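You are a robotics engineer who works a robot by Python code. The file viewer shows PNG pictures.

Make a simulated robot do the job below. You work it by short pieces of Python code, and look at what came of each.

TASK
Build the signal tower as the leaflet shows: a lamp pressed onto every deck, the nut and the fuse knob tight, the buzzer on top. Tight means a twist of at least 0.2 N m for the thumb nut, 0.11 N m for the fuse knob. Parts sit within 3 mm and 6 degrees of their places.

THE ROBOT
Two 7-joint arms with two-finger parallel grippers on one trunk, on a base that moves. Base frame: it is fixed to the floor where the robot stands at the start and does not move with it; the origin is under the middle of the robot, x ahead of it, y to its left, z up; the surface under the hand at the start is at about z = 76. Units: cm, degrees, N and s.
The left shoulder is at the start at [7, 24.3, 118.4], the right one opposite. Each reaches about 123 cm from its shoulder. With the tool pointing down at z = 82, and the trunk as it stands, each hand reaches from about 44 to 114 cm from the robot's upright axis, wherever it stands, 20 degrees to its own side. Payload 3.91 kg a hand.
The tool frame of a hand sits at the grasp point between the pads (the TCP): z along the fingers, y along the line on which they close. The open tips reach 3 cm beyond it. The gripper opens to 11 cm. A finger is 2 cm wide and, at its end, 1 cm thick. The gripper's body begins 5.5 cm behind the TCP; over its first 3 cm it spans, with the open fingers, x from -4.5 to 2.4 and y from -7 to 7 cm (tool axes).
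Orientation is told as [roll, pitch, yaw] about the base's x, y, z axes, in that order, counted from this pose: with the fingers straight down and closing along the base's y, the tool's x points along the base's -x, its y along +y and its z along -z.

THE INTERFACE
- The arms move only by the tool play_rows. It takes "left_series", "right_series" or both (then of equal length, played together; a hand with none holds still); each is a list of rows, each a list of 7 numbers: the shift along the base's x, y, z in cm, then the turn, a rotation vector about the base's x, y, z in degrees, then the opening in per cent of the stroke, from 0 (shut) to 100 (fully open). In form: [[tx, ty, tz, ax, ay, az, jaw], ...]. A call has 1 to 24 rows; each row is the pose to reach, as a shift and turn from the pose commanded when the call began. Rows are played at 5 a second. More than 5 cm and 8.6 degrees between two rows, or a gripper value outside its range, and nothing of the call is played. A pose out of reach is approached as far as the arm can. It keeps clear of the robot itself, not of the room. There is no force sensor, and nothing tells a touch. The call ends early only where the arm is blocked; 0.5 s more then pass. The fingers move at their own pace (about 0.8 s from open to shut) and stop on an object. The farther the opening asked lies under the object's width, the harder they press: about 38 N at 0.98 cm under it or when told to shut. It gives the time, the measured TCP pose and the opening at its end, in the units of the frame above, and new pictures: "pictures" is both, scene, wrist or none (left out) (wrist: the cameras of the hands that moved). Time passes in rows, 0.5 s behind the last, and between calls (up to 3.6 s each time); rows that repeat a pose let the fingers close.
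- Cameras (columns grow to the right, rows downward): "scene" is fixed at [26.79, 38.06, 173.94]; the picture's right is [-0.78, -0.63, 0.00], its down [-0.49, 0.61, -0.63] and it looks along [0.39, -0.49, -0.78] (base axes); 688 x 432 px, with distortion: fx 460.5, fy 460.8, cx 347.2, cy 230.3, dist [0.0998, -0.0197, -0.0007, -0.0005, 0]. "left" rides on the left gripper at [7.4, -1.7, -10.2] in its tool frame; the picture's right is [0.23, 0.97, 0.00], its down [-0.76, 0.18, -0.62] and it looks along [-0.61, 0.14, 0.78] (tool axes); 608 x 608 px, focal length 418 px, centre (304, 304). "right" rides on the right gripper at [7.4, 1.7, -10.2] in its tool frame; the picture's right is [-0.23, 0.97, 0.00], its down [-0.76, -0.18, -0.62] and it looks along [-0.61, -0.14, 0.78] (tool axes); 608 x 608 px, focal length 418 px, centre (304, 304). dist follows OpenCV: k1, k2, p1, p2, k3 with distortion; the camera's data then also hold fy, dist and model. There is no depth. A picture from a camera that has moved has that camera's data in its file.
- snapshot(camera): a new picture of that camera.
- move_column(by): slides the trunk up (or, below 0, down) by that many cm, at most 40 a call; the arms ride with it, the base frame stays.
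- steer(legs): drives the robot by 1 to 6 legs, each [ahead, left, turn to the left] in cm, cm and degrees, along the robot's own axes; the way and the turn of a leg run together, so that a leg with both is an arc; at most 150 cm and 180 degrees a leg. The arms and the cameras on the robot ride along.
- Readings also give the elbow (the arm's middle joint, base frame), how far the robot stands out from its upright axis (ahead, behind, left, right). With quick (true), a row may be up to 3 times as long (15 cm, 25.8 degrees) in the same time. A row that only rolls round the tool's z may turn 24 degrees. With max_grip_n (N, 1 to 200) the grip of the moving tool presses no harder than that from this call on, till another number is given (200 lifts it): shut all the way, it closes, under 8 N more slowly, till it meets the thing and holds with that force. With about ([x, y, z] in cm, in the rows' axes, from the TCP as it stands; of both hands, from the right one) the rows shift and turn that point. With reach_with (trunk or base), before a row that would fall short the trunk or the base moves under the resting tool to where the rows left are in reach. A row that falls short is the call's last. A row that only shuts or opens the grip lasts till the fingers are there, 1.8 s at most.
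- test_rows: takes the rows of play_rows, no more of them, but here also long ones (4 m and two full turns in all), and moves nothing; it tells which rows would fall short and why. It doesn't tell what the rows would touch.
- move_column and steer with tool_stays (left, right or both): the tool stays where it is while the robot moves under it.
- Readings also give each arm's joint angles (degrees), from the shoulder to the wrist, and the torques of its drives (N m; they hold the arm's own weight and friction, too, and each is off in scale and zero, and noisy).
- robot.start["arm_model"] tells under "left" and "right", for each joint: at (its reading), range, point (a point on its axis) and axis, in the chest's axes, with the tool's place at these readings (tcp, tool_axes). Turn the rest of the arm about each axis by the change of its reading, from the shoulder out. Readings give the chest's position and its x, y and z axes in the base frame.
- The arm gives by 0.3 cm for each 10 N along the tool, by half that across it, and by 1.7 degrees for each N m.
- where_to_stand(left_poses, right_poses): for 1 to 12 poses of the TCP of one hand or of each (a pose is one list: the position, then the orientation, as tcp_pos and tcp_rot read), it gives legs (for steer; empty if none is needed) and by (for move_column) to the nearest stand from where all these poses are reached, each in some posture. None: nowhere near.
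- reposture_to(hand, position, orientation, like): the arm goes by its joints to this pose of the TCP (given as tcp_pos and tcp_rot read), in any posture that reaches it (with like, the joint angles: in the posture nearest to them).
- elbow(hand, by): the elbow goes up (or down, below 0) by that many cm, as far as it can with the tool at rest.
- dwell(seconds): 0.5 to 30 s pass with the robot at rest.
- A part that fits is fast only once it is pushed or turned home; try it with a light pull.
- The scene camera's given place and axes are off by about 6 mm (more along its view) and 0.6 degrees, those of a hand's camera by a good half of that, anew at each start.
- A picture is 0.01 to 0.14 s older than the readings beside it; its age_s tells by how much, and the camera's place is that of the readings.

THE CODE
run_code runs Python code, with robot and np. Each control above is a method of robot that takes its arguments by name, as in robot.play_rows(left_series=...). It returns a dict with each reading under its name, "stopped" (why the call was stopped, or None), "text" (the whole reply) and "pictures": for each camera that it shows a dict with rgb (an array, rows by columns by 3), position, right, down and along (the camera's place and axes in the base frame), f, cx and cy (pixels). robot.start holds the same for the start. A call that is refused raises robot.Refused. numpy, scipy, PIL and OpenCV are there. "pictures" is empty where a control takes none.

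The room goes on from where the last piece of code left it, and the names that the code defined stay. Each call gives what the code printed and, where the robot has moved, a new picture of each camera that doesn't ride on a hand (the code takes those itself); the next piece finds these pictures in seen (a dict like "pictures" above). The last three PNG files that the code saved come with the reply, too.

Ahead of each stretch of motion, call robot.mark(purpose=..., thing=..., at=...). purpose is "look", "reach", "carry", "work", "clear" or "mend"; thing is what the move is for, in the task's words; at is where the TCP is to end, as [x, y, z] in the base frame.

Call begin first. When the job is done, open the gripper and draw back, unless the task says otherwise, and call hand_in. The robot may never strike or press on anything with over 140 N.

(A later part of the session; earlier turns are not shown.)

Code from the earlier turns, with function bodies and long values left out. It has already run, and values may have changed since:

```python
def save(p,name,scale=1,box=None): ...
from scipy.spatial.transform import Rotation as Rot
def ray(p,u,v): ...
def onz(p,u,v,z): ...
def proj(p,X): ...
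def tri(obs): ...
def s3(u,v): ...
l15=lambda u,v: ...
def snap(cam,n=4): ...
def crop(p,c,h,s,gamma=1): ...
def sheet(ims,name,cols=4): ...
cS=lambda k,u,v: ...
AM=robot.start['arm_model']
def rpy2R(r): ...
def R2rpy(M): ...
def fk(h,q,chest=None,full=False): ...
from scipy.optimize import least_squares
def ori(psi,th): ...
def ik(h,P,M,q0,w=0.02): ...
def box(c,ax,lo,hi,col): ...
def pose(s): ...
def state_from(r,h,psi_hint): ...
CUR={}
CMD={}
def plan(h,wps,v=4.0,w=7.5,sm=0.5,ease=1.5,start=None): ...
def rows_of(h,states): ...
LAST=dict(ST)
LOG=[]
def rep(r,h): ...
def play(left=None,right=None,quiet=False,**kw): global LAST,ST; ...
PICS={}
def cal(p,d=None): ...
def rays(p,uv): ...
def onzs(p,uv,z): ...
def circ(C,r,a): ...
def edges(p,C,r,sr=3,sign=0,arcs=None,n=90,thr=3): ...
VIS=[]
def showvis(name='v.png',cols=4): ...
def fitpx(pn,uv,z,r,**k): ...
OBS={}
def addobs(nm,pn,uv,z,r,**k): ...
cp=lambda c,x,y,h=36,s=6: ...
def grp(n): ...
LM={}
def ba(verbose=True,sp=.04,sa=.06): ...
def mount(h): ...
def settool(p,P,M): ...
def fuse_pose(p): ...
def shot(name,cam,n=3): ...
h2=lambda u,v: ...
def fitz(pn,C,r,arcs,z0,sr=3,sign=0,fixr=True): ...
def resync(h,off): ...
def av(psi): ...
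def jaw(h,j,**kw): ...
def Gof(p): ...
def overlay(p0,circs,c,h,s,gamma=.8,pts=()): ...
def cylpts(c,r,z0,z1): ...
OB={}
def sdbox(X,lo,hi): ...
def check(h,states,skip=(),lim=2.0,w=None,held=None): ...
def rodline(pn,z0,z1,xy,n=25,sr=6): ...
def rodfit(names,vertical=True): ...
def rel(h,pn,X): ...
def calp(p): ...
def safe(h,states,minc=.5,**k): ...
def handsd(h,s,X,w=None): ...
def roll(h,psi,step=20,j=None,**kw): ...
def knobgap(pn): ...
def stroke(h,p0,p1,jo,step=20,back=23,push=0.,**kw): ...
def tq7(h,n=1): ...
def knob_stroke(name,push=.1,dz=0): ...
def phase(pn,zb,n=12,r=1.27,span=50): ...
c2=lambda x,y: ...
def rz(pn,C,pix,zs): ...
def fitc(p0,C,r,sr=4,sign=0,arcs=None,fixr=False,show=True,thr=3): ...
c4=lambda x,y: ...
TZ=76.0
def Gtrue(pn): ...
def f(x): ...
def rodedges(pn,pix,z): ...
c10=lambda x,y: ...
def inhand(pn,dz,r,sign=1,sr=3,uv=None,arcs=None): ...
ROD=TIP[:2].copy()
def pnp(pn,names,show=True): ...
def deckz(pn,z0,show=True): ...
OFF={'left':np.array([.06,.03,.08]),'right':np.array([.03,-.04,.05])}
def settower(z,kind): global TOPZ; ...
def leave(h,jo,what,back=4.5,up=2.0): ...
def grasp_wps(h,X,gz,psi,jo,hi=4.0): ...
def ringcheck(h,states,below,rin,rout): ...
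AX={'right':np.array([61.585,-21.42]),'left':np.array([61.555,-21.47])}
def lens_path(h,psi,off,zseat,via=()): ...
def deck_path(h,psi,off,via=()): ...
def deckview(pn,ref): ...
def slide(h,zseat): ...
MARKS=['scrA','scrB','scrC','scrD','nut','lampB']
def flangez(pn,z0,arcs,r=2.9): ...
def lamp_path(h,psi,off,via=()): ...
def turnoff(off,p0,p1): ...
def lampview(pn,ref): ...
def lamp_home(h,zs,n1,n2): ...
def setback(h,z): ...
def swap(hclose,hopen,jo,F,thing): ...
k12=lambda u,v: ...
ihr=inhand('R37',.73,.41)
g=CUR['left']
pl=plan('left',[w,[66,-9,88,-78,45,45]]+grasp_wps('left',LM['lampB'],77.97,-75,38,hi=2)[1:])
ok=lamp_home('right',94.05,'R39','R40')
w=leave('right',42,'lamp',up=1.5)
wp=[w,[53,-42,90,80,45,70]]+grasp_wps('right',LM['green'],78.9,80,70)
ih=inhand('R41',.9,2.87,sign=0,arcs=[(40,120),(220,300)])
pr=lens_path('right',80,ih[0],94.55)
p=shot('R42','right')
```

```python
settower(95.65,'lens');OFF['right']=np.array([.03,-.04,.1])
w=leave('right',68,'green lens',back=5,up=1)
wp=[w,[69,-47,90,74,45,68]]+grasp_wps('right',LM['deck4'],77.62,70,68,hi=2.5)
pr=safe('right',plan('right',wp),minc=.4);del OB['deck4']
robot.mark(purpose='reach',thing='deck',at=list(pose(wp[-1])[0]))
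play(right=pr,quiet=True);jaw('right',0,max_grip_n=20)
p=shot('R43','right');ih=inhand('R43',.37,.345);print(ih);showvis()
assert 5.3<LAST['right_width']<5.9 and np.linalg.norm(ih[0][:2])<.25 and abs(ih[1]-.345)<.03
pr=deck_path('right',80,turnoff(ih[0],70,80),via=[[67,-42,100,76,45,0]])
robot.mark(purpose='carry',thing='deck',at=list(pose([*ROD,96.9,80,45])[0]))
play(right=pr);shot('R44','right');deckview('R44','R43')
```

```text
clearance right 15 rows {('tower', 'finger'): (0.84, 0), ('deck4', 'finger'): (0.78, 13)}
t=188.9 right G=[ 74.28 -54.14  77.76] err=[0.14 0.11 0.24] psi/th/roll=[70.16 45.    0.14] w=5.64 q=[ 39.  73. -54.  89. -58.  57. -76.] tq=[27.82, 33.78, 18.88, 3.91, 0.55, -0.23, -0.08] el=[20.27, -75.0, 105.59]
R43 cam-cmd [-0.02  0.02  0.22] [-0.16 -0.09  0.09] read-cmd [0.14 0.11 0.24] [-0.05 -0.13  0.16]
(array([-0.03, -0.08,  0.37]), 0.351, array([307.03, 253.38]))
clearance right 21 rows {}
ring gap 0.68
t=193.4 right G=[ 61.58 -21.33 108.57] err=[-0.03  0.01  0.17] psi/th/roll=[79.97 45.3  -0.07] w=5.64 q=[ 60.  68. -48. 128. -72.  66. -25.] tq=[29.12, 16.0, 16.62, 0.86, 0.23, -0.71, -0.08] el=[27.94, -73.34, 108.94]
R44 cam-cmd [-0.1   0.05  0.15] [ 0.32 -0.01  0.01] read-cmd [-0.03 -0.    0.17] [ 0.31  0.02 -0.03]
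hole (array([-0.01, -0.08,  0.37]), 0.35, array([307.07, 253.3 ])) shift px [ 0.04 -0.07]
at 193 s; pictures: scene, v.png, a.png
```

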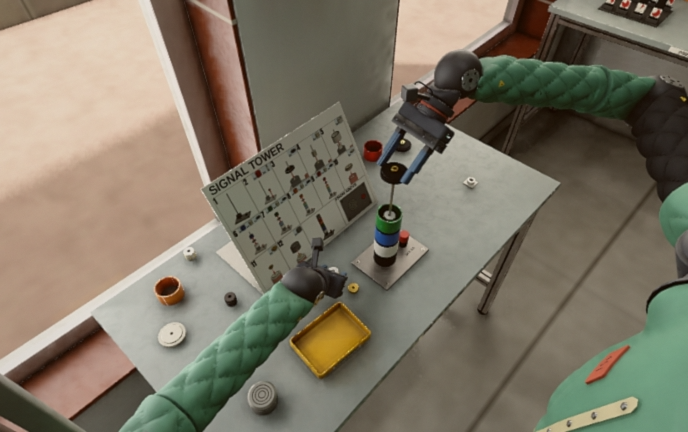

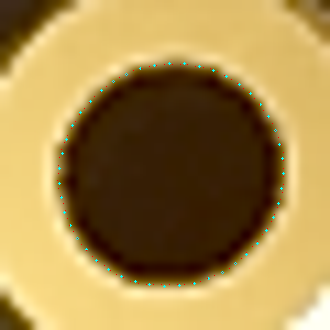

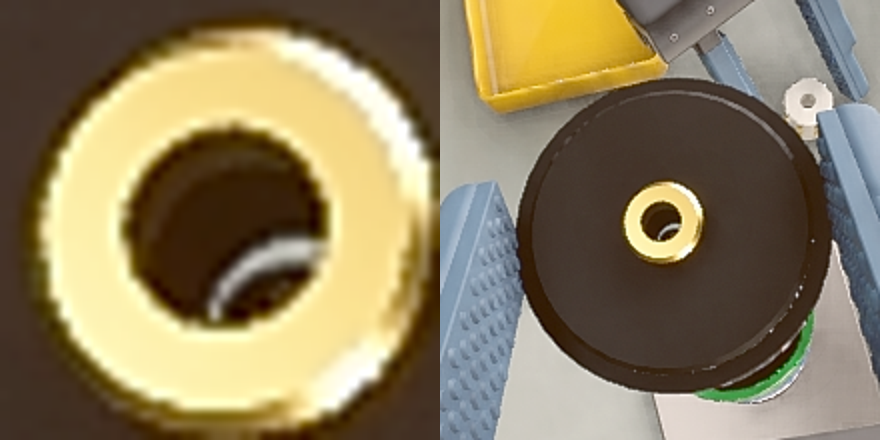

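```python
play(right=slide('right',96.88))
shot('R45','right');pnp('R45',['lampB'],False);deckview('R45','R43');MARKS=['scrA','scrB','scrC','scrD','nut']
swap('left','right',68,30,'lamp')
shot('L20','left');ihl=inhand('L20',.73,.41);print(ihl);VIS.clear();shot('R46','right')
print('deck 4 flange',flangez('R46',96.3,[(20,85),(135,200)]))
OB['tower']=np.vstack([cylpts(ROD,2.9,TZ,96.65),cylpts(ROD,.75,96.6,97.3)]);TOPZ=97.3
assert 2.3<LAST['left_width']<2.6 and np.linalg.norm(ihl[0][:2])<.25
g=CUR['right'];w=[*(g[:3]-5.5*av(80)+[0,0,.8]),80,45,68,3]
pr=plan('right',[w,[72,-49,92,72,45,68]]+grasp_wps('right',LM['deck5'],77.58,65,68,hi=2.5));safe('right',pr);del OB['deck5']
pl=lamp_path('left',-80,turnoff(ihl[0],-75,-80),via=[[65,-11,100,-78,45,0]])
robot.mark(purpose='carry',thing='lamp',at=list(pose([*ROD,98.6,-80,45])[0]))
play(left=pl,right=pr)
shot('L21','left');lampview('L21','L20');save(shot('R47','right'),'r.png',1)
```

```text
clearance right 10 rows {}
t=195.7 right G=[ 61.65 -21.44  97.05] err=[ 0.04 -0.1   0.17] psi/th/roll=[80.03 45.    0.07] w=5.64 q=[ 52.  69. -54. 128. -79.  58. -31.] tq=[27.79, 19.03, 17.23, 3.23, 0.3, -0.57, -0.05] el=[25.94, -73.51, 106.21]
R45 cam-cmd [0.07 0.   0.15] [ 0.09 -0.06  0.15] read-cmd [ 0.04 -0.1   0.17] [-0.01 -0.07  0.03]
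R45 ['lampB'] true G [ 61.62 -21.36  97.04] minus cmd [ 0.02 -0.03  0.16] res 0.01
hole (array([-0.02, -0.08,  0.37]), 0.357, array([307.01, 253.28])) shift px [-0.02 -0.09]
t=196.8 left G=[ 68.89 -10.04  77.9 ] err=[-0.06  0.02  0.01] psi/th/roll=[-75.09  44.9   -0.21] w=2.44 q=[  80.   33. -106.  110. -116.   28.   12.] tq=[45.09, 2.44, 16.76, 5.58, 0.0, -0.3, 0.02] el=[53.13, 50.6, 108.52]
t=196.8 right G=[ 61.64 -21.42  97.03] err=[ 0.04 -0.08  0.15] psi/th/roll=[80.1 45.   0. ] w=7.52 q=[ 52.  69. -54. 128. -79.  58. -31.] tq=[27.39, 18.84, 17.31, 3.04, 0.2, -0.51, -0.08] el=[25.84, -73.68, 106.25]
L20 cam-cmd [ 0.15 -0.09 -0.1 ] [ 0.07 -0.19 -0.04] read-cmd [-0.07  0.02  0.02] [ 0.15 -0.18 -0.09]
(array([ 0.  , -0.01,  0.73]), 0.412, array([299.57, 257.45]))
R46 cam-cmd [0.07 0.03 0.13] [ 0.12 -0.03  0.15] read-cmd [ 0.04 -0.08  0.15] [0.  0.  0.1]
R46 ['nut'] true G [ 61.64 -21.33  97.04] minus cmd [0.04 0.01 0.16] res 0.0
deck 4 flange [ 61.54 -21.43  96.35]
clearance right 18 rows {('tower', 'finger'): (0.86, 0), ('deck5', 'finger'): (0.78, 17)}
clearance left 18 rows {('nut', 'finger'): (1.67, 0), ('rod', 'finger'): (0.9, 15)}
ring gap 0.65
t=201.1 left G=[ 61.59 -21.51 108.11] err=[ 0.04 -0.05  0.01] psi/th/roll=[-80.02  45.    -0.28] w=2.44 q=[101.  25. -95. 118. -96.  41.  20.] tq=[44.26, 0.44, 18.6, -1.48, -0.15, -0.46, 0.08] el=[56.85, 43.56, 127.59]
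t=201.1 right G=[ 83.32 -61.43  77.55] err=[ 0.   -0.12  0.07] psi/th/roll=[65.21 45.4  -0.21] w=7.52 q=[ 45.  64. -51.  71. -61.  66. -78.] tq=[34.11, 30.93, 17.45, 4.76, 0.55, -0.09, -0.09] el=[27.18, -71.83, 101.78]
L21 cam-cmd [ 0.12 -0.18  0.  ] [ 0.04 -0.29 -0.13] read-cmd [ 0.03 -0.05  0.01] [ 0.05 -0.28 -0.02]
hole (array([ 0.  , -0.  ,  0.73]), 0.41, array([299.51, 257.61])) shift px [-0.05  0.15]
R47 cam-cmd [-0.12  0.02  0.14] [0.31 0.1  0.26] read-cmd [ 0.01 -0.13  0.06] [0.45 0.02 0.21]
at 201 s; pictures: scene, a.png, r.png
```

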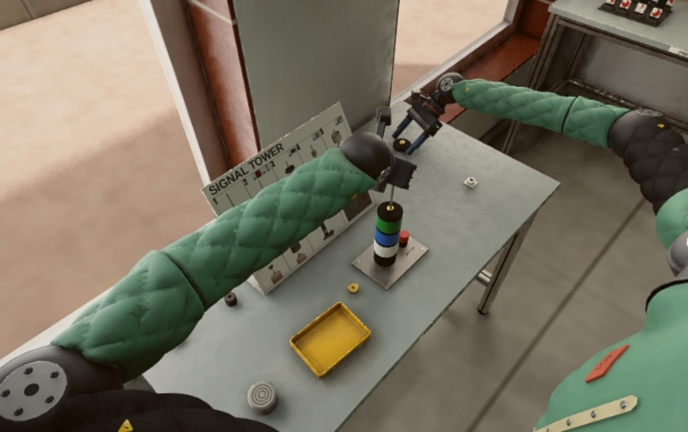

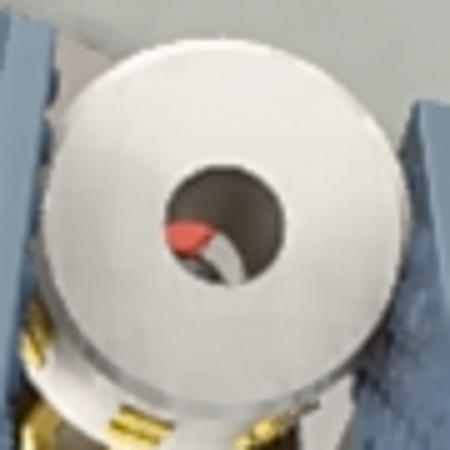

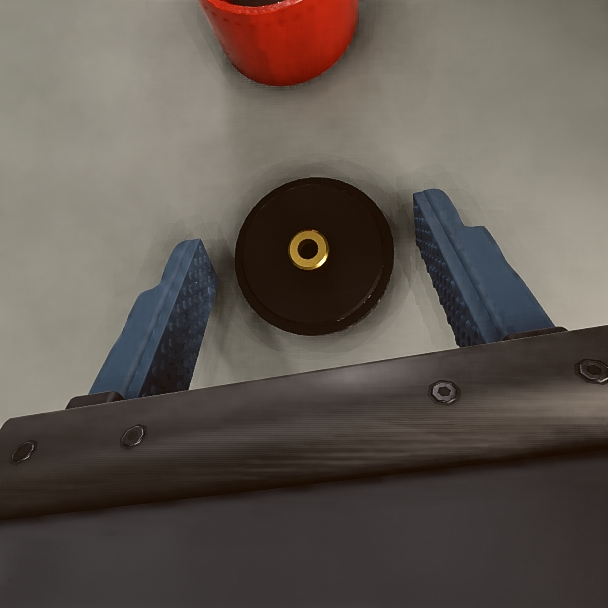

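```python
ok=lamp_home('left',98.6,'L22','L23');print(ok)
```

```text
clearance left 11 rows {('rod', 'finger'): (0.9, 0)}
t=203.6 left G=[ 61.58 -21.46  98.49] err=[0.01 0.15 0.44] psi/th/roll=[-79.92  45.    -0.28] w=2.44 q=[  95.   24. -100.  118. -107.   38.   23.] tq=[38.36, -4.4, 9.81, -0.09, 0.39, 0.52, -0.1] el=[57.85, 42.92, 121.87]
L22 cam-cmd [ 0.17 -0.08  0.59] [-0.01 -0.29 -0.07] read-cmd [-0.    0.15  0.44] [ 0.05 -0.28  0.08]
L22 ['scrA'] true G [ 61.58 -21.54  98.55] minus cmd [0.   0.07 0.5 ] res 0.01
few edges
pressed (-2.19, -0.044, 207.78, 345.82)
t=204.6 left G=[ 61.71 -21.57  99.16] err=[ 0.16 -0.11  0.01] psi/th/roll=[-80.05  44.9   -0.35] w=2.44 q=[  95.   24. -100.  119. -106.   38.   23.] tq=[46.41, -1.05, 15.87, 1.31, 0.06, -0.68, 0.36] el=[57.59, 43.25, 122.33]
L23 cam-cmd [ 0.21 -0.14  0.12] [ 0.07 -0.38 -0.06] read-cmd [ 0.15 -0.11  0.02] [ 0.16 -0.33 -0.05]
no marks
few edges
pulled (-2.276, -0.017, 207.93, 344.4) front rim moved px 0.15000000000000568
True
at 205 s; pictures: scene, v.png
```

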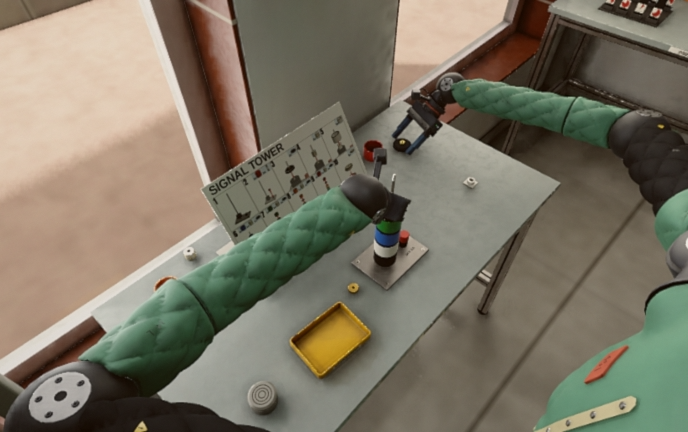

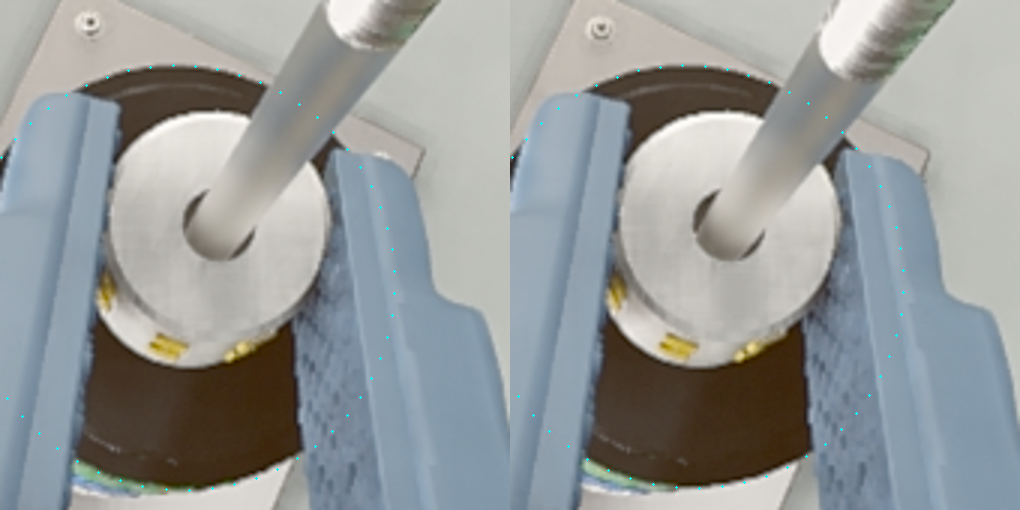

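```python
setback('left',98.5);settower(99.4,'lamp');OFF['left']=np.array([.04,-.02,.02])
w=leave('left',42,'lamp',up=1.2)
LO=LM['orange']
pl=safe('left',plan('left',[w,[74,10,95,-65,45,65],[*(LO-1.0*av(-50))[:2],85.5,-50,45,70]]))
print(robot.test_rows(left_series=rows_of('left',pl))['text'])
robot.mark(purpose='reach',thing='orange lens',at=list(pose([*LO[:2],78.9,-50,45])[0]))
play(left=pl);save(shot('L24','left'),'l.png',1.5)
```

```text
clearance left 18 rows {('tower', 'finger'): (0.53, 0), ('rod', 'finger'): (1.96, 0)}
every row is in reach
STOPPED time_s: 209.6
left_tcp_pos: [84.65, 15.5, 91.56]
left_tcp_rot: [0.3, 44.8, 123.1]
left_width: 7.52
left_joint angles: [90.2, 50.1, -104.1, 102.6, -87.3, 31.4, -7.9]
left_joint torques: [45.28, -3.26, 17.47, -2.62, 0.19, -0.7, -0.11]
left_elbow: [44.39, 63.49, 117.55]
right_tcp_pos: [82.74, -62.71, 78.98]
right_tcp_rot: [-0.2, 45.4, -114.9]
right_width: 7.52
right_joint angles: [45.3, 64.3, -51.2, 70.1, -61.2, 65.8, -78.0]
right_joint torques: [34.19, 30.41, 17.41, 3.94, 0.54, 0.03, -0.17]
right_elbow: [27.36, -71.72, 101.43]
left joints allow a turn about the tool's z of: [160.0, -240.0]
trunk travel left (down, up): [-62.9, 31.1]
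robot x, y, heading: [0.13, -0.16, 0.1]
stands out: [90.2, 27.0, 72.3, 82.4]
chest position: [0.89, -0.22, 118.07]
chest axes: [[1.0, 0.0003, -0.0074], [-0.0003, 1.0, 0.0023], [0.0074, -0.0023, 1.0]]
stopped in row 16 (left hand): the arm was blocked; the commanded pose is now the measured one
Traceback (most recent call last):
  File "code69", line 8, in <module>
    play(left=pl);save(shot('L24','left'),'l.png',1.5)
    ~~~~^^^^^^^^^
  File "code6", line 54, in play
    print('STOPPED',r['text']);raise RuntimeError('stopped')
                               ^^^^^^^^^^^^^^^^^^^^^^^^^^^^^
RuntimeError: stopped
at 210 s; pictures: scene
```

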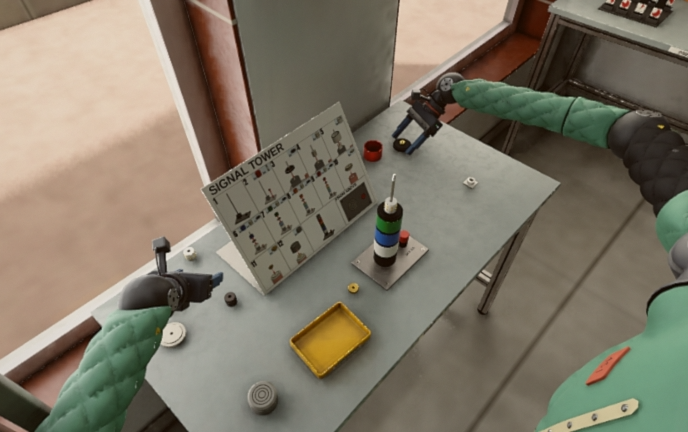

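```python
r=LOG[-1];s=state_from(r,'left',-60);CUR['left']=np.r_[s[:5],68.];CMD['left']=(np.array(r['left_tcp_pos']),rpy2R(r['left_tcp_rot']));print(s)
print([np.round(x[:5],1).tolist() for x in pl[11:]])
print([np.round(x,1).tolist() for x in fk('left',r['left_joint angles'],full=True)[2]])
S=shot('S9','scene')
sheet([crop(PICS['S8'],(100,340),100,4,.6),crop(S,(100,340),100,4,.6)],'a.png',2)
save(shot('L24','left'),'l.png',1.5)
```

```text
[ 85.41  14.31  90.14 -57.11  44.8    0.21]
[[78.4, 11.8, 93.1, -61.9, 45.0], [81.7, 13.1, 91.6, -59.7, 45.0], [84.9, 14.4, 90.2, -57.4, 45.0], [88.2, 15.8, 88.7, -55.1, 45.0], [91.5, 17.1, 87.3, -52.8, 45.0], [94.4, 18.3, 86.0, -50.7, 45.0], [95.5, 18.7, 85.5, -50.0, 45.0]]
[[7.0, 15.6, 118.4], [7.0, 24.2, 118.4], [17.4, 36.7, 118.4], [44.5, 63.4, 117.6], [56.8, 53.3, 113.7], [76.7, 27.0, 105.7], [78.8, 23.8, 101.8]]
L24 cam-cmd [ 0.18 -0.05 -0.04] [ 0.05 -0.08  0.  ] read-cmd [0. 0. 0.] [0. 0. 0.]
at 210 s; pictures: a.png, l.png
```

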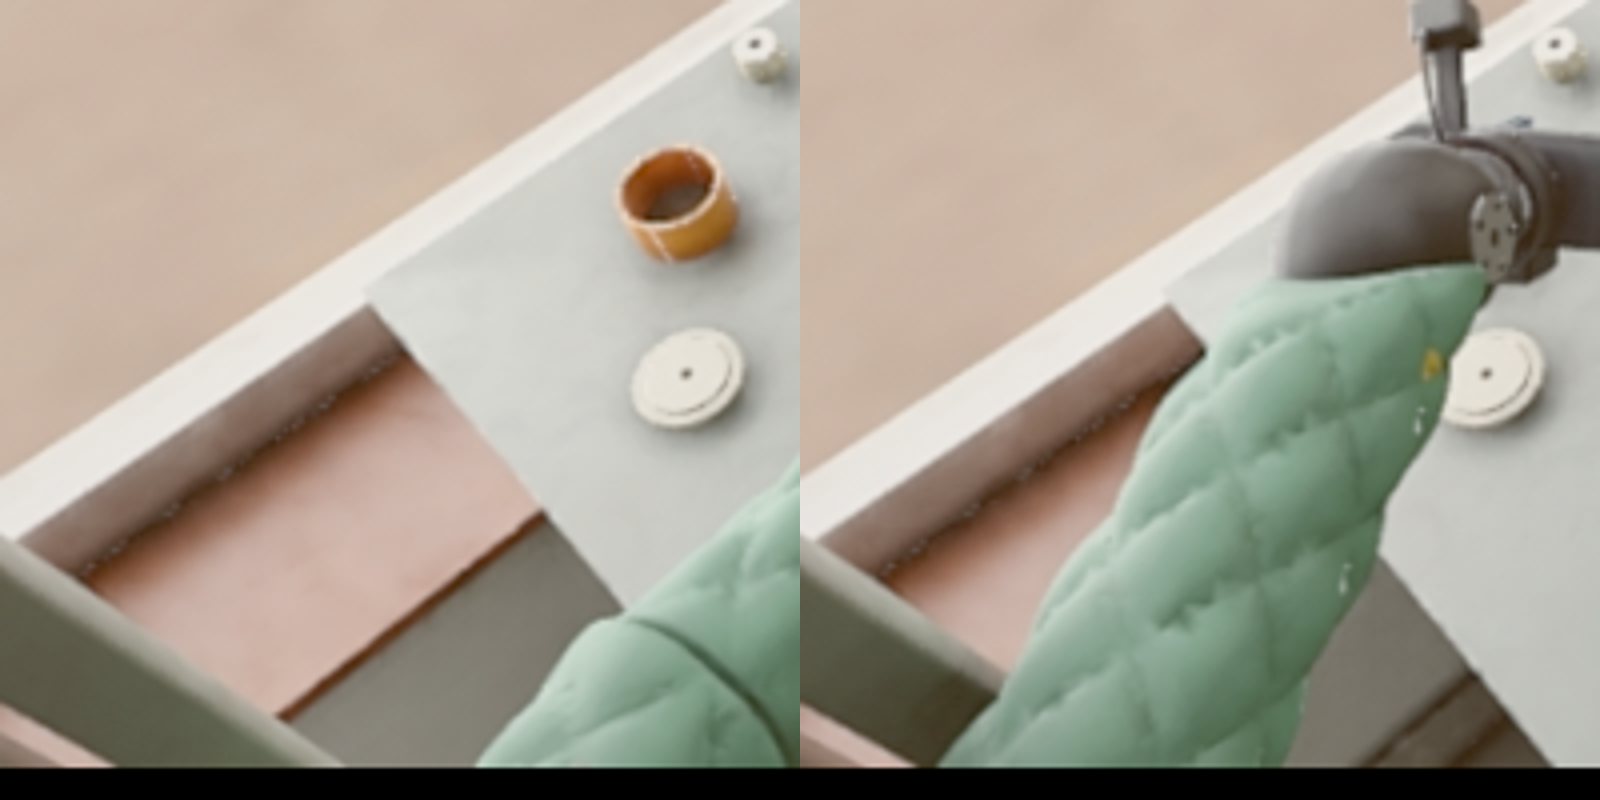

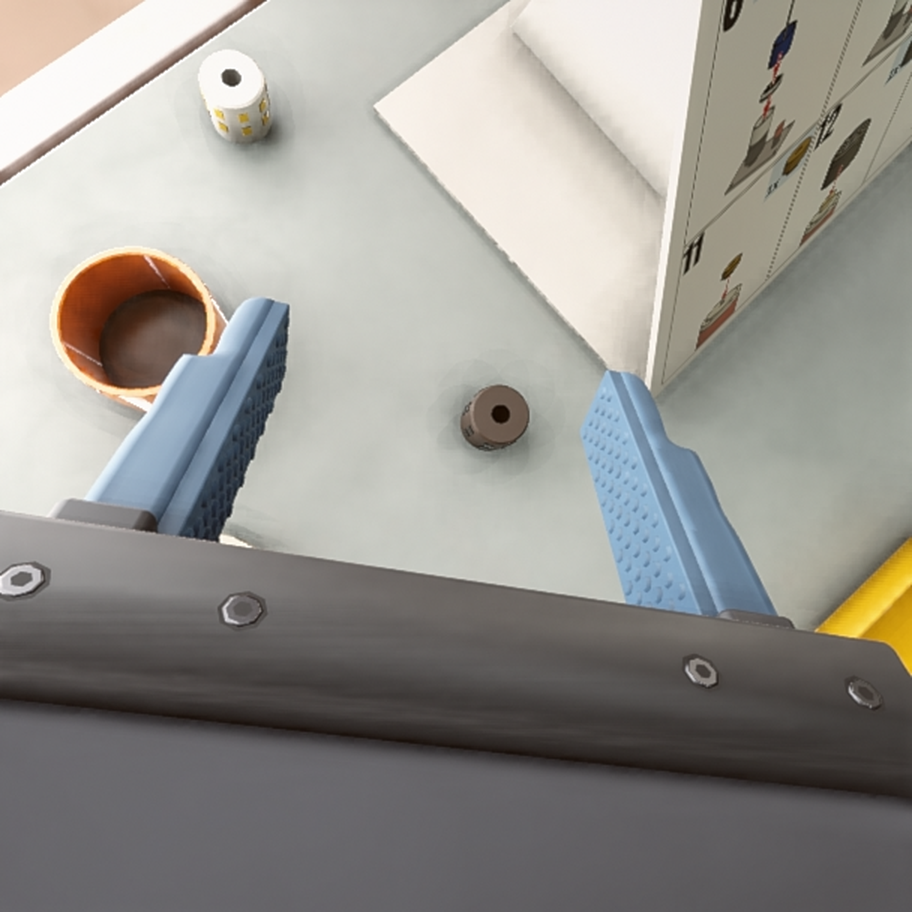

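```python
Sc=cal(PICS['S8'])
def az(p,u,v): d=rays(p,[[u,v]])[0];return round(float(np.degrees(np.arctan2(d[1],d[0]))),2)
c8=lambda x,y:cp((100,340),x,y,100,4)
print('scene edges',[az(Sc,*c8(*q)) for q in ((5,533),(150,630),(340,762))],[az(Sc,*c8(*q)) for q in ((3,705),(110,765))],'mid',[az(Sc,*c8(*q)) for q in ((3,575),(280,762))])
p=PICS['L0'];crop(p,(500,130),130,4,.6).save('a.png')
save(PICS['L1'],'l.png',1.3)
```

```text
scene edges [9.07, 9.05, 9.09] [13.33, 13.34] mid [10.1, 10.32]
at 210 s; pictures: a.png, l.png
```

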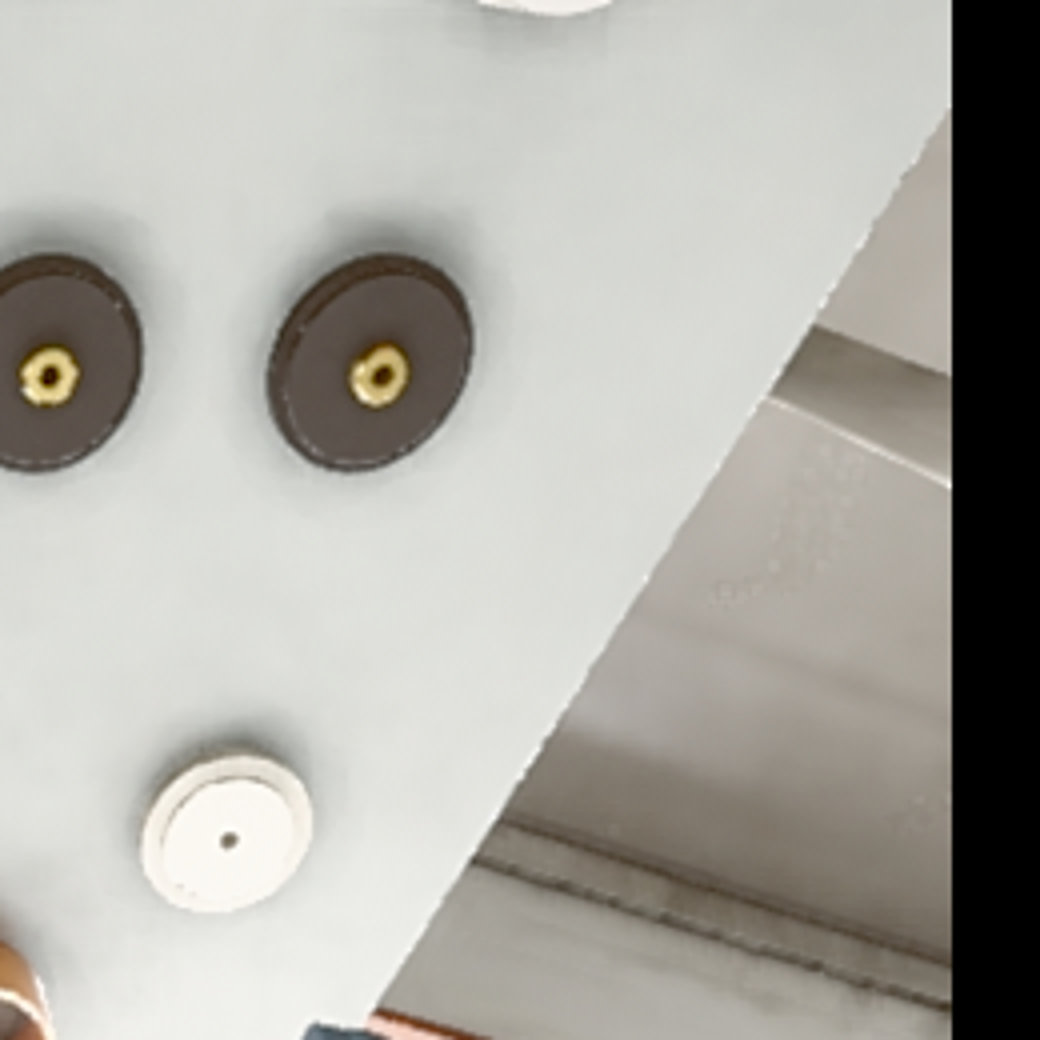

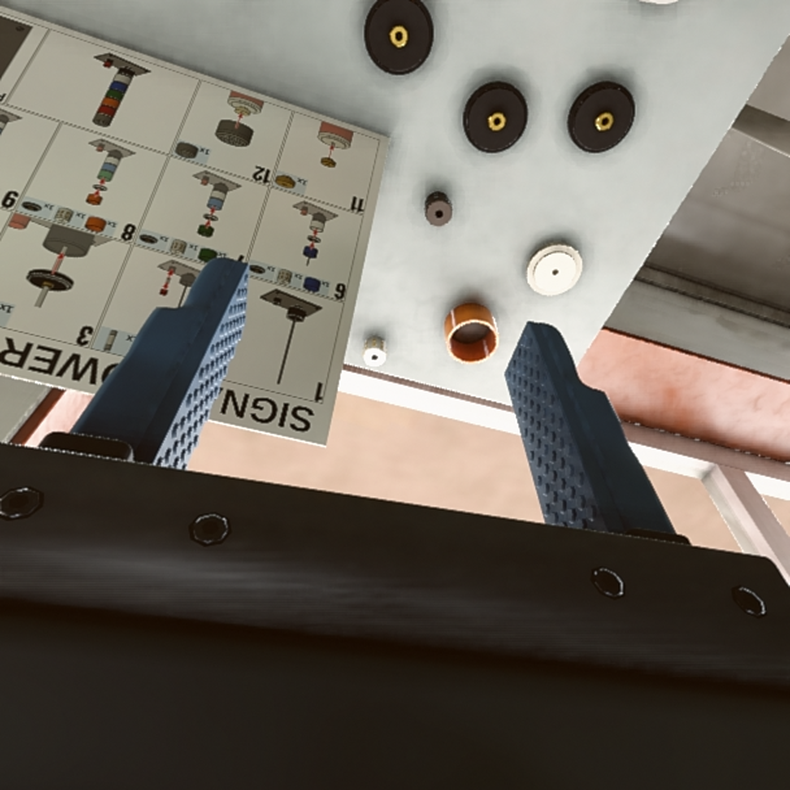

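```python
Lc=cal(PICS['L0']);cl=lambda x,y:cp((500,130),x,y,130,4)
aL=[[az(Lc,*cl(*q)) for q in qq] for qq in (((818,327),(948,377)),((775,398),(948,485)))];print(aL)
def inter(p1,a1,p2,a2):
    t=np.linalg.solve(np.stack([av(a1)[:2],-av(a2)[:2]],1),p2[:2]-p1[:2]);return p1[:2]+t[0]*av(a1)[:2]
for a1 in (9.07,13.33):
    for a2 in (np.mean(aL[0]),np.mean(aL[1])): print(a1,a2,inter(Sc['position'],a1,Lc['position'],a2))
POST=inter(Sc['position'],11.2,Lc['position'],np.mean(aL));print('post',POST)
def armgap(h,q,post=None):
    pts=fk(h,q,full=True)[2];seg=[(pts[1],pts[3]),(pts[3],pts[5])];o=[]
    for a,b in seg:
        X=a+(b-a)*np.linspace(0,1,60)[:,None];o.append(np.linalg.norm(X[:,:2]-POST,axis=1).min())
    return round(min(o),1)
print('now',armgap('left',LAST['left_joint angles']))
q=np.array(LAST['left_joint angles'])
for s in pl[13:]:
    q,e,el=ik('left',*pose(s),q);print(s[:4],q.round(),el.round(),armgap('left',q))
print('history',[(r['time_s'],armgap('left',r['left_joint angles'])) for r in LOG[::6]])
```

```text
[[85.84, 85.88], [82.48, 82.34]]
9.07 85.86 [69.24 44.52]
9.07 82.41 [71.9  44.95]
13.33 85.86 [69.48 47.84]
13.33 82.41 [72.38 48.53]
post [70.73 46.44]
now 8.4
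[ 84.92  14.43  90.17 -57.37] [  90.   50. -104.  102.  -87.   31.   -9.] [ 45.  63. 117.] 8.3
[ 88.2   15.75  88.72 -55.09] [  88.   48. -104.   97.  -85.   31.  -10.] [ 46.  62. 116.] 6.7
[ 91.47  17.08  87.28 -52.8 ] [  87.   47. -103.   92.  -84.   30.  -12.] [ 47.  61. 115.] 5.2
[ 94.44  18.28  85.96 -50.73] [  86.   45. -102.   88.  -82.   30.  -14.] [ 48.  60. 114.] 4.0
[ 95.49  18.7   85.5  -50.  ] [  85.   45. -102.   86.  -81.   30.  -15.] [ 48.  60. 114.] 3.6
history [(5.0, np.float64(14.2)), (16.0, np.float64(14.3)), (28.3, np.float64(14.3)), (62.3, np.float64(14.3)), (80.1, np.float64(18.2)), (91.8, np.float64(15.7)), (105.6, np.float64(12.8)), (117.1, np.float64(12.8)), (136.3, np.float64(9.7)), (146.1, np.float64(9.7)), (165.1, np.float64(16.0)), (177.0, np.float64(15.9)), (193.4, np.float64(16.0)), (205.4, np.float64(13.4))]
at 210 s; pictures: none, as the robot has not moved
```

```python
def ik_el(h,s,q0,ez):
    rg=np.array(AM[h]['range']);P,M=pose(s)
    def f(q):
        p,m,pts=fk(h,q,full=True); return np.r_[p-P,Rot.from_matrix(m@M.T).as_rotvec()*30,(pts[3][2]-ez)*.3,.001*(q-q0)]
    so=least_squares(f,np.clip(q0,rg[:,0]+2,rg[:,1]-2),bounds=(rg[:,0]+1,rg[:,1]-1));return so.x,np.linalg.norm(so.fun[:6]),fk(h,so.x,full=True)[2][3]
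q0=np.array(LAST['left_joint angles'])
for nm,X in (('orange',[96.1,17.9,78.9]),('lampA',[101.3,7.8,78]),('cap',[87.1,24.4,77.6])):
    for psi in (-50,-30,-10,10):
        o=[]
        for ez in (92,100,108,116,124,130):
            q,e,el=ik_el('left',[*X,psi,45],q0,ez);o.append(f"z{el[2]:.0f}:gap{armgap('left',q)} q5={q[4]:.0f} q6={q[5]:.0f} q3={q[2]:.0f}"+('!' if e>.3 else ''))
        print(nm,psi,' | '.join(o))
```

```text
orange -50 z92:gap6.8 q5=-106 q6=51 q3=-55 | z100:gap5.1 q5=-97 q6=40 q3=-75 | z108:gap4.3 q5=-86 q6=30 q3=-96 | z116:gap4.2 q5=-69 q6=19 q3=-116 | z124:gap5.4 q5=-24 q6=10 q3=-137 | z128:gap6.7 q5=17 q6=10 q3=-146
orange -30 z92:gap9.6 q5=-129 q6=50 q3=-58 | z100:gap7.9 q5=-125 q6=41 q3=-77 | z108:gap6.9 q5=-123 q6=33 q3=-96 | z116:gap6.7 q5=-123 q6=24 q3=-116 | z124:gap7.5 q5=-134 q6=14 q3=-135 | z129:gap9.0 q5=-158 q6=10 q3=-146
orange -10 z92:gap12.3 q5=-148 q6=58 q3=-61 | z100:gap10.4 q5=-145 q6=52 q3=-79 | z108:gap9.3 q5=-142 q6=46 q3=-98 | z116:gap8.9 q5=-141 q6=39 q3=-116 | z124:gap9.7 q5=-144 q6=32 q3=-134 | z129:gap11.5 q5=-149 q6=27 q3=-146
orange 10 z92:gap14.3 q5=-159 q6=72 q3=-64 | z100:gap12.1 q5=-153 q6=67 q3=-81 | z108:gap10.8 q5=-147 q6=62 q3=-99 | z116:gap10.4 q5=-143 q6=56 q3=-116 | z124:gap11.4 q5=-139 q6=49 q3=-133 | z130:gap13.8 q5=-137 q6=42 q3=-146
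lampA -50 z92:gap12.0 q5=-110 q6=50 q3=-58 | z100:gap9.5 q5=-98 q6=39 q3=-79 | z108:gap8.4 q5=-84 q6=28 q3=-99 | z116:gap8.9 q5=-62 q6=18 q3=-119 | z124:gap11.9 q5=1 q6=11 q3=-141 | z126:gap13.0 q5=19 q6=11 q3=-146!
lampA -30 z92:gap13.7 q5=-133 q6=49 q3=-62 | z100:gap11.2 q5=-127 q6=41 q3=-81 | z108:gap9.9 q5=-122 q6=32 q3=-100 | z116:gap10.1 q5=-120 q6=23 q3=-118 | z124:gap12.5 q5=-129 q6=12 q3=-138 | z127:gap14.5 q5=-145 q6=8 q3=-146
lampA -10 z92:gap15.7 q5=-151 q6=58 q3=-64 | z100:gap13.0 q5=-145 q6=52 q3=-83 | z108:gap11.6 q5=-140 q6=46 q3=-100 | z116:gap11.7 q5=-137 q6=38 q3=-118 | z124:gap14.1 q5=-136 q6=30 q3=-137 | z128:gap16.7 q5=-138 q6=25 q3=-146
lampA 10 z92:gap17.7 q5=-161 q6=71 q3=-66 | z100:gap14.7 q5=-152 q6=67 q3=-84 | z108:gap13.2 q5=-144 q6=61 q3=-101 | z116:gap13.4 q5=-137 q6=54 q3=-118 | z124:gap16.4 q5=-129 q6=45 q3=-137 | z128:gap19.7 q5=-126 q6=39 q3=-146
cap -50 z92:gap5.4 q5=-106 q6=49 q3=-52 | z100:gap4.6 q5=-99 q6=39 q3=-72 | z108:gap4.0 q5=-92 q6=28 q3=-95 | z116:gap3.8 q5=-81 q6=18 q3=-117 | z124:gap4.0 q5=-46 q6=7 q3=-138 | z127:gap4.4 q5=11 q6=5 q3=-146
cap -30 z92:gap9.4 q5=-130 q6=49 q3=-54 | z100:gap8.5 q5=-129 q6=40 q3=-74 | z108:gap7.9 q5=-130 q6=32 q3=-96 | z116:gap7.5 q5=-135 q6=24 q3=-118 | z124:gap7.6 q5=-151 q6=17 q3=-137 | z128:gap7.8 q5=-163 q6=15 q3=-145!
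cap -10 z92:gap12.9 q5=-149 q6=58 q3=-58 | z100:gap11.8 q5=-148 q6=52 q3=-78 | z108:gap10.9 q5=-148 q6=47 q3=-98 | z116:gap10.4 q5=-150 q6=41 q3=-118 | z124:gap10.3 q5=-155 q6=36 q3=-136 | z129:gap10.7 q5=-159 q6=33 q3=-146
cap 10 z92:gap15.1 q5=-160 q6=72 q3=-63 | z100:gap13.6 q5=-156 q6=68 q3=-81 | z108:gap12.5 q5=-152 q6=64 q3=-100 | z116:gap11.9 q5=-150 q6=59 q3=-118 | z124:gap11.8 q5=-148 q6=53 q3=-135 | z130:gap12.4 q5=-148 q6=48 q3=-146
at 210 s; pictures: none, as the robot has not moved
```

```python
def postcheck(states,need=9.8,first=0):
    o=[]
    for ez in (104,116,125):
        q=np.array(LAST['left_joint angles']);g=[]
        for s in states[::2]+[states[-1]]:
            q,e,el=ik_el('left',s,q,ez);g.append(float(armgap('left',q)))
        o.append(g)
    m=np.min(o,0);print('post gaps',m.tolist());assert m[first:].min()>=need and m.min()>=8.2
    return states
addobs('orange','L24',l15(134,322),79.81,2.87,sr=3,sign=-1,arcs=[(-110,100)]);addobs('lampA','L24',l15(231,77),78.72,.4,sr=2,sign=1);addobs('dark','L24',l15(500,413),78.72,.4,sr=2,sign=1);VIS.clear()
pl=plan('left',[[84,13.5,90,-30,45,68],[87,15,88.5,-5,45,70],[*(LO-1.0*av(15))[:2],85.5,15,45,70]],v=3,w=7)
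safe('left',pl);postcheck(pl,first=2)
print(robot.test_rows(left_series=rows_of('left',pl))['text'])
```

```text
orange L24 [96.22 17.85 79.81] 2.896 [ 88.48 213.24]
lampA L24 [101.34   7.71  78.72] 0.384 [153.71  51.32]
dark L24 [83.48 10.42 78.72] 0.394 [333.36 275.6 ]
clearance left 12 rows {}
post gaps [8.7, 11.2, 13.0, 13.3, 12.5, 10.9, 10.7]
every row is in reach
at 210 s; pictures: scene
```

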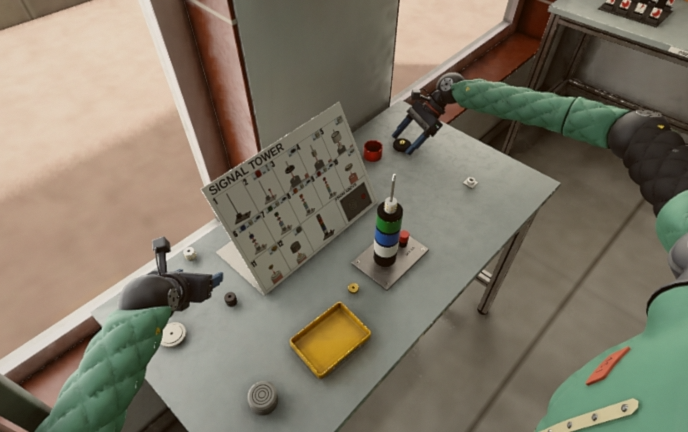

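```python
robot.mark(purpose='mend',thing='orange lens',at=list(pose(pl[-1])[0]))
play(left=pl);print('gap',armgap('left',LAST['left_joint angles']))
save(shot('L25','left'),'l.png',1.5)
```

```text
t=212.4 left G=[95.31 17.62 85.29] err=[ 0.15 -0.06 -0.21] psi/th/roll=[14.88 45.2  -0.28] w=7.68 q=[  81.   37.  -97.   95. -145.   71.   87.] tq=[52.92, 2.78, 18.72, 2.17, -0.39, -0.11, 0.19] el=[51.73, 54.08, 111.29]
gap 11.2
L25 cam-cmd [ 0.17 -0.   -0.22] [ 0.3  -0.01 -0.16] read-cmd [ 0.14 -0.06 -0.21] [ 0.32 -0.12 -0.12]
at 212 s; pictures: scene, l.png
```

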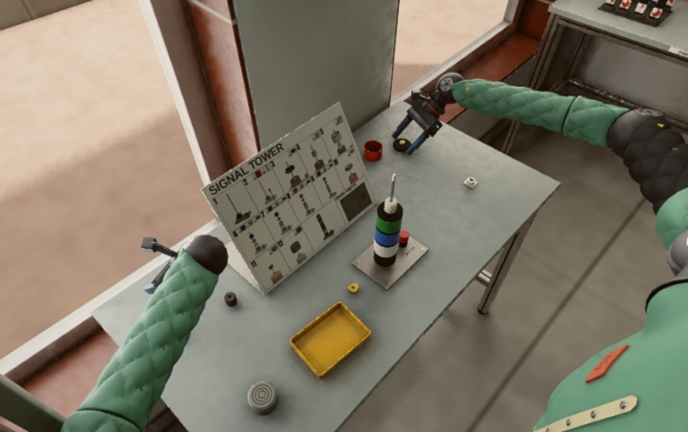

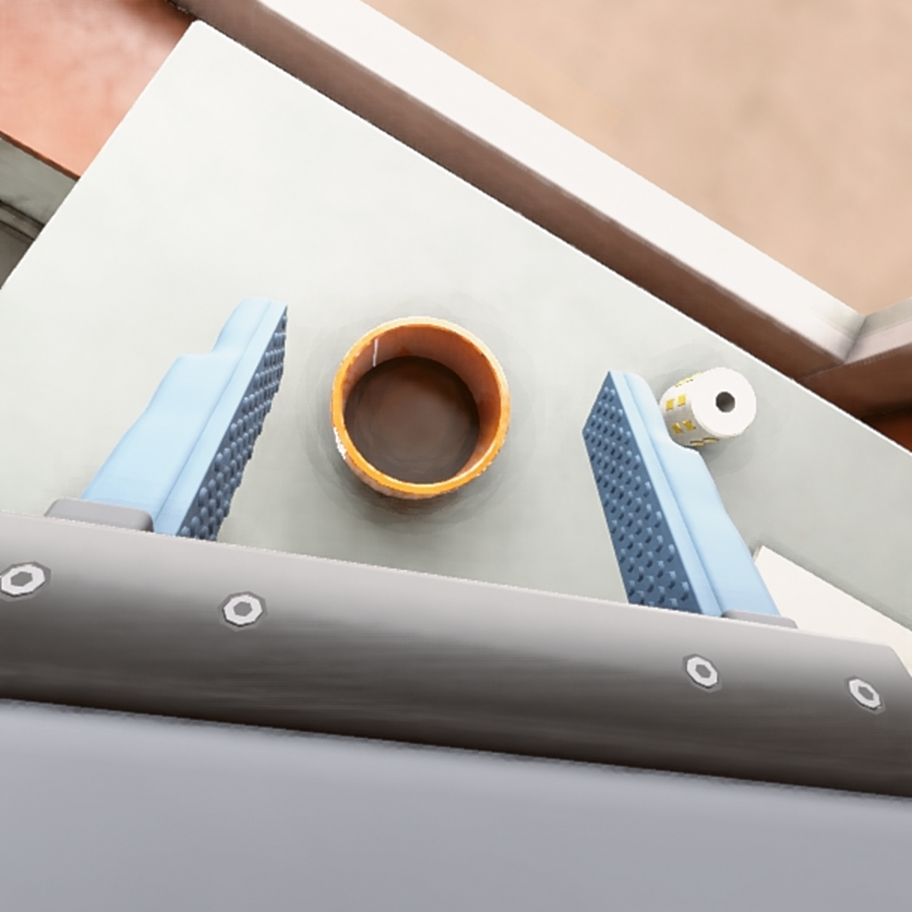

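```python
addobs('orange','L25',l15(421,406),79.81,2.87,sr=3,arcs=[(-120,110)]);addobs('lampA','L25',l15(725,401),78.72,.4,sr=2,sign=1);showvis()
OBS.pop(('red','S0'),None);OBS.pop(('red','R0'),None)
ba(False,sp=.06,sa=.08);print(LM['orange'],LM['lampA'],LM['cap'],LM['tip'])
for k in('L24','L25'): print(k,Gtrue(k)-PICS[k]['cur'][:3])
d=Gtrue('L25')-PICS['L25']['cur'][:3]
T=np.array([*LM['orange'][:2],78.9])-d;del OB['orange']
pl=safe('left',plan('left',[[*T[:2],82,15,45,68,2.2],[*T,15,45,68,1.4]]));postcheck(pl)
robot.mark(purpose='reach',thing='orange lens',at=list(pose(pl[-1])[0]))
play(left=pl,quiet=True);jaw('left',0,max_grip_n=15)
p=shot('L26','left');ih=inhand('L26',.9,2.87,sign=0,arcs=[(-30,60),(160,230)]);print(ih);showvis('a.png')
```

```text
orange L25 [95.85 17.93 79.81] 2.849 [279.68 272.99]
lampA L25 [101.21   7.82  78.72] 0.381 [483.09 267.61]
CAL {'left': array([ 0.19, -0.14, -0.45,  0.2 ,  0.15,  0.4 ]), 'right': array([-0.13,  0.07, -0.36, -0.14,  0.05, -0.1 ]), 'scene': array([-0.01,  0.31,  0.91,  0.2 ,  0.35, -0.  ])} sd [0.03 0.05 0.06 0.1  0.09 0.08 0.03 0.05 0.06 0.09 0.08 0.08] z [78.72 78.01 79.88] [0.06 0.09 0.08] finger [0.98 2.92 0.1 ]
[96.03 17.94 79.89] [101.26   7.82  78.72] [87.05 24.43 77.49] [ 61.6  -21.46 107.34]
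L24 [ 0.01  0.06 -0.05]
L25 [ 0.25 -0.05 -0.25]
clearance left 6 rows {}
post gaps [10.7, 10.6, 10.7, 10.7]
t=215.5 left G=[95.86 18.03 78.97] err=[ 0.08  0.05 -0.18] psi/th/roll=[14.95 45.1  -0.35] w=5.71 q=[  78.   36.  -98.   92. -148.   67.   89.] tq=[51.71, 0.59, 17.27, 1.75, -0.45, 0.34, -0.05] el=[51.82, 53.13, 108.24]
L26 cam-cmd [ 0.18 -0.09 -0.02] [ 0.38  0.   -0.1 ] read-cmd [ 0.08  0.04 -0.18] [ 0.37 -0.01 -0.05]
(array([-0.03,  0.07,  0.9 ]), 2.86, array([297.98, 256.42]))
at 216 s; pictures: scene, v.png, a.png
```

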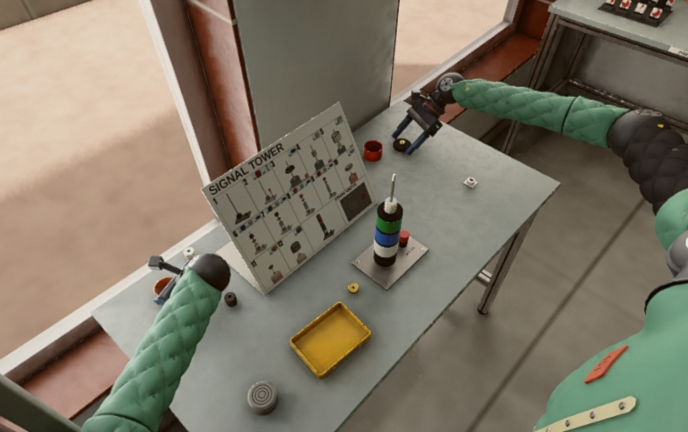

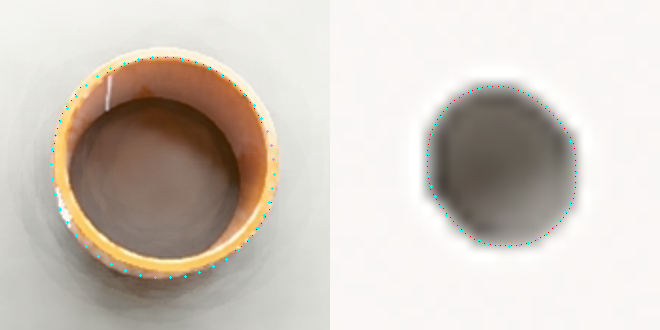

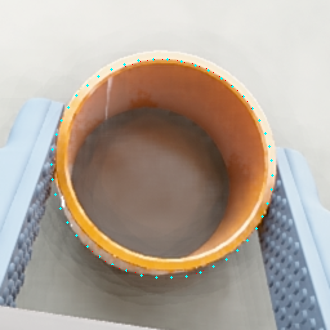

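```python
addobs('orange','L25',l15(421,404),79.81,2.55,sr=2,sign=1)
addobs('orange','L24',l15(134,320),79.81,2.55,sr=2,sign=1,arcs=[(-110,100)])
ih=inhand('L26',.9,2.55,sign=1,sr=3,uv=(299,252));print(ih);showvis()
ba(False,sp=.06,sa=.08);print(LM['orange'],LM['lampA'])
for k in('L24','L25'): print(k,Gtrue(k)-PICS[k]['cur'][:3])
```

```text
orange L25 [96.11 17.95 79.81] 2.603 [281.35 268.14]
orange L24 [96.2  17.85 79.81] 2.61 [ 88.52 213.53]
(array([0.23, 0.08, 0.9 ]), 2.611, array([300.71, 249.25]))
CAL {'left': array([ 0.18, -0.14, -0.49,  0.15,  0.16,  0.41]), 'right': array([-0.13,  0.08, -0.37, -0.13,  0.05, -0.1 ]), 'scene': array([0.03, 0.26, 0.88, 0.18, 0.33, 0.02])} sd [0.03 0.05 0.06 0.1  0.09 0.08 0.03 0.04 0.06 0.09 0.08 0.08] z [78.73 77.99 79.82] [0.06 0.09 0.08] finger [0.98 2.91 0.1 ]
[96.13 17.94 79.83] [101.25   7.81  78.73]
L24 [ 0.06  0.03 -0.05]
L25 [ 0.19 -0.04 -0.21]
at 216 s; pictures: v.png
```

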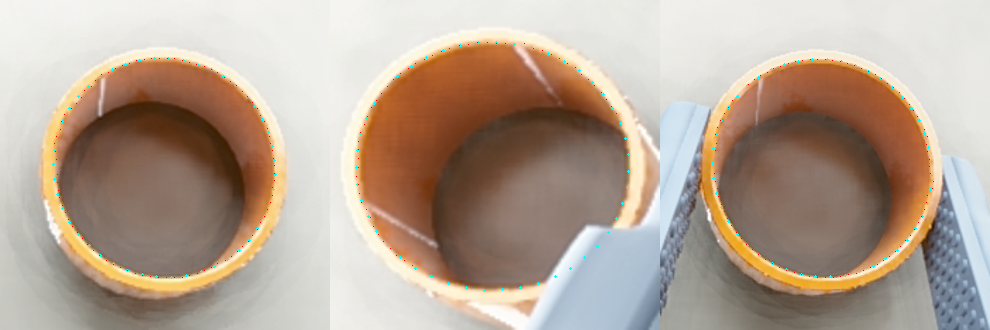

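```python
off=turnoff(ih[0],15,-80);print(off)
AX['left']=np.array([61.50,-21.47])
pl=lens_path('left',-80,off,100.3,via=[[82,13,92,5,45,0],[68,0,103,-45,45,0]]);postcheck(pl)
robot.mark(purpose='carry',thing='orange lens',at=list(pose([*ROD,99.3,-80,45])[0]))
play(left=pl)
p=shot('L27','left');save(p,'l.png',1.2);pnp('L27',MARKS,False)
a=inhand('L27',.9,2.6,sign=1,sr=3,uv=(300.7,249.3),arcs=[(-80,-10),(60,150),(190,230)]);print('lens',a)
G=Gof(p);b=inhand('L27',99.35-G[2],1.2,sign=-1,sr=5,arcs=[(-70,210)]);print('lamp',b);showvis()
```

```text
[ 0.06 -0.24  0.9 ]
clearance left 28 rows {}
ring gap 1.01
post gaps [10.7, 11.0, 13.1, 15.4, 17.3, 18.7, 19.7, 19.2, 17.4, 15.0, 13.4, 13.4, 13.4, 13.4, 13.4]
t=222.1 left G=[ 61.55 -21.36 100.19] err=[ 0.12 -0.13 -0.11] psi/th/roll=[-80.04  45.1    0.14] w=5.74 q=[  93.   25.  -97.  119. -105.   40.   22.] tq=[46.96, -0.09, 17.45, 0.86, 0.24, -0.52, 0.04] el=[57.5, 43.74, 120.91]
L27 cam-cmd [ 0.24  0.01 -0.23] [-0.08  0.06  0.01] read-cmd [ 0.12 -0.12 -0.11] [-0.12  0.12 -0.04]
no marks
lens (array([ 0.05, -0.17,  0.9 ]), 2.572, array([300.74, 251.2 ]))
lamp (array([ 0.15, -0.25, -0.78]), 1.293, array([291.86, 258.53]))
at 222 s; pictures: scene, l.png, v.png
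```

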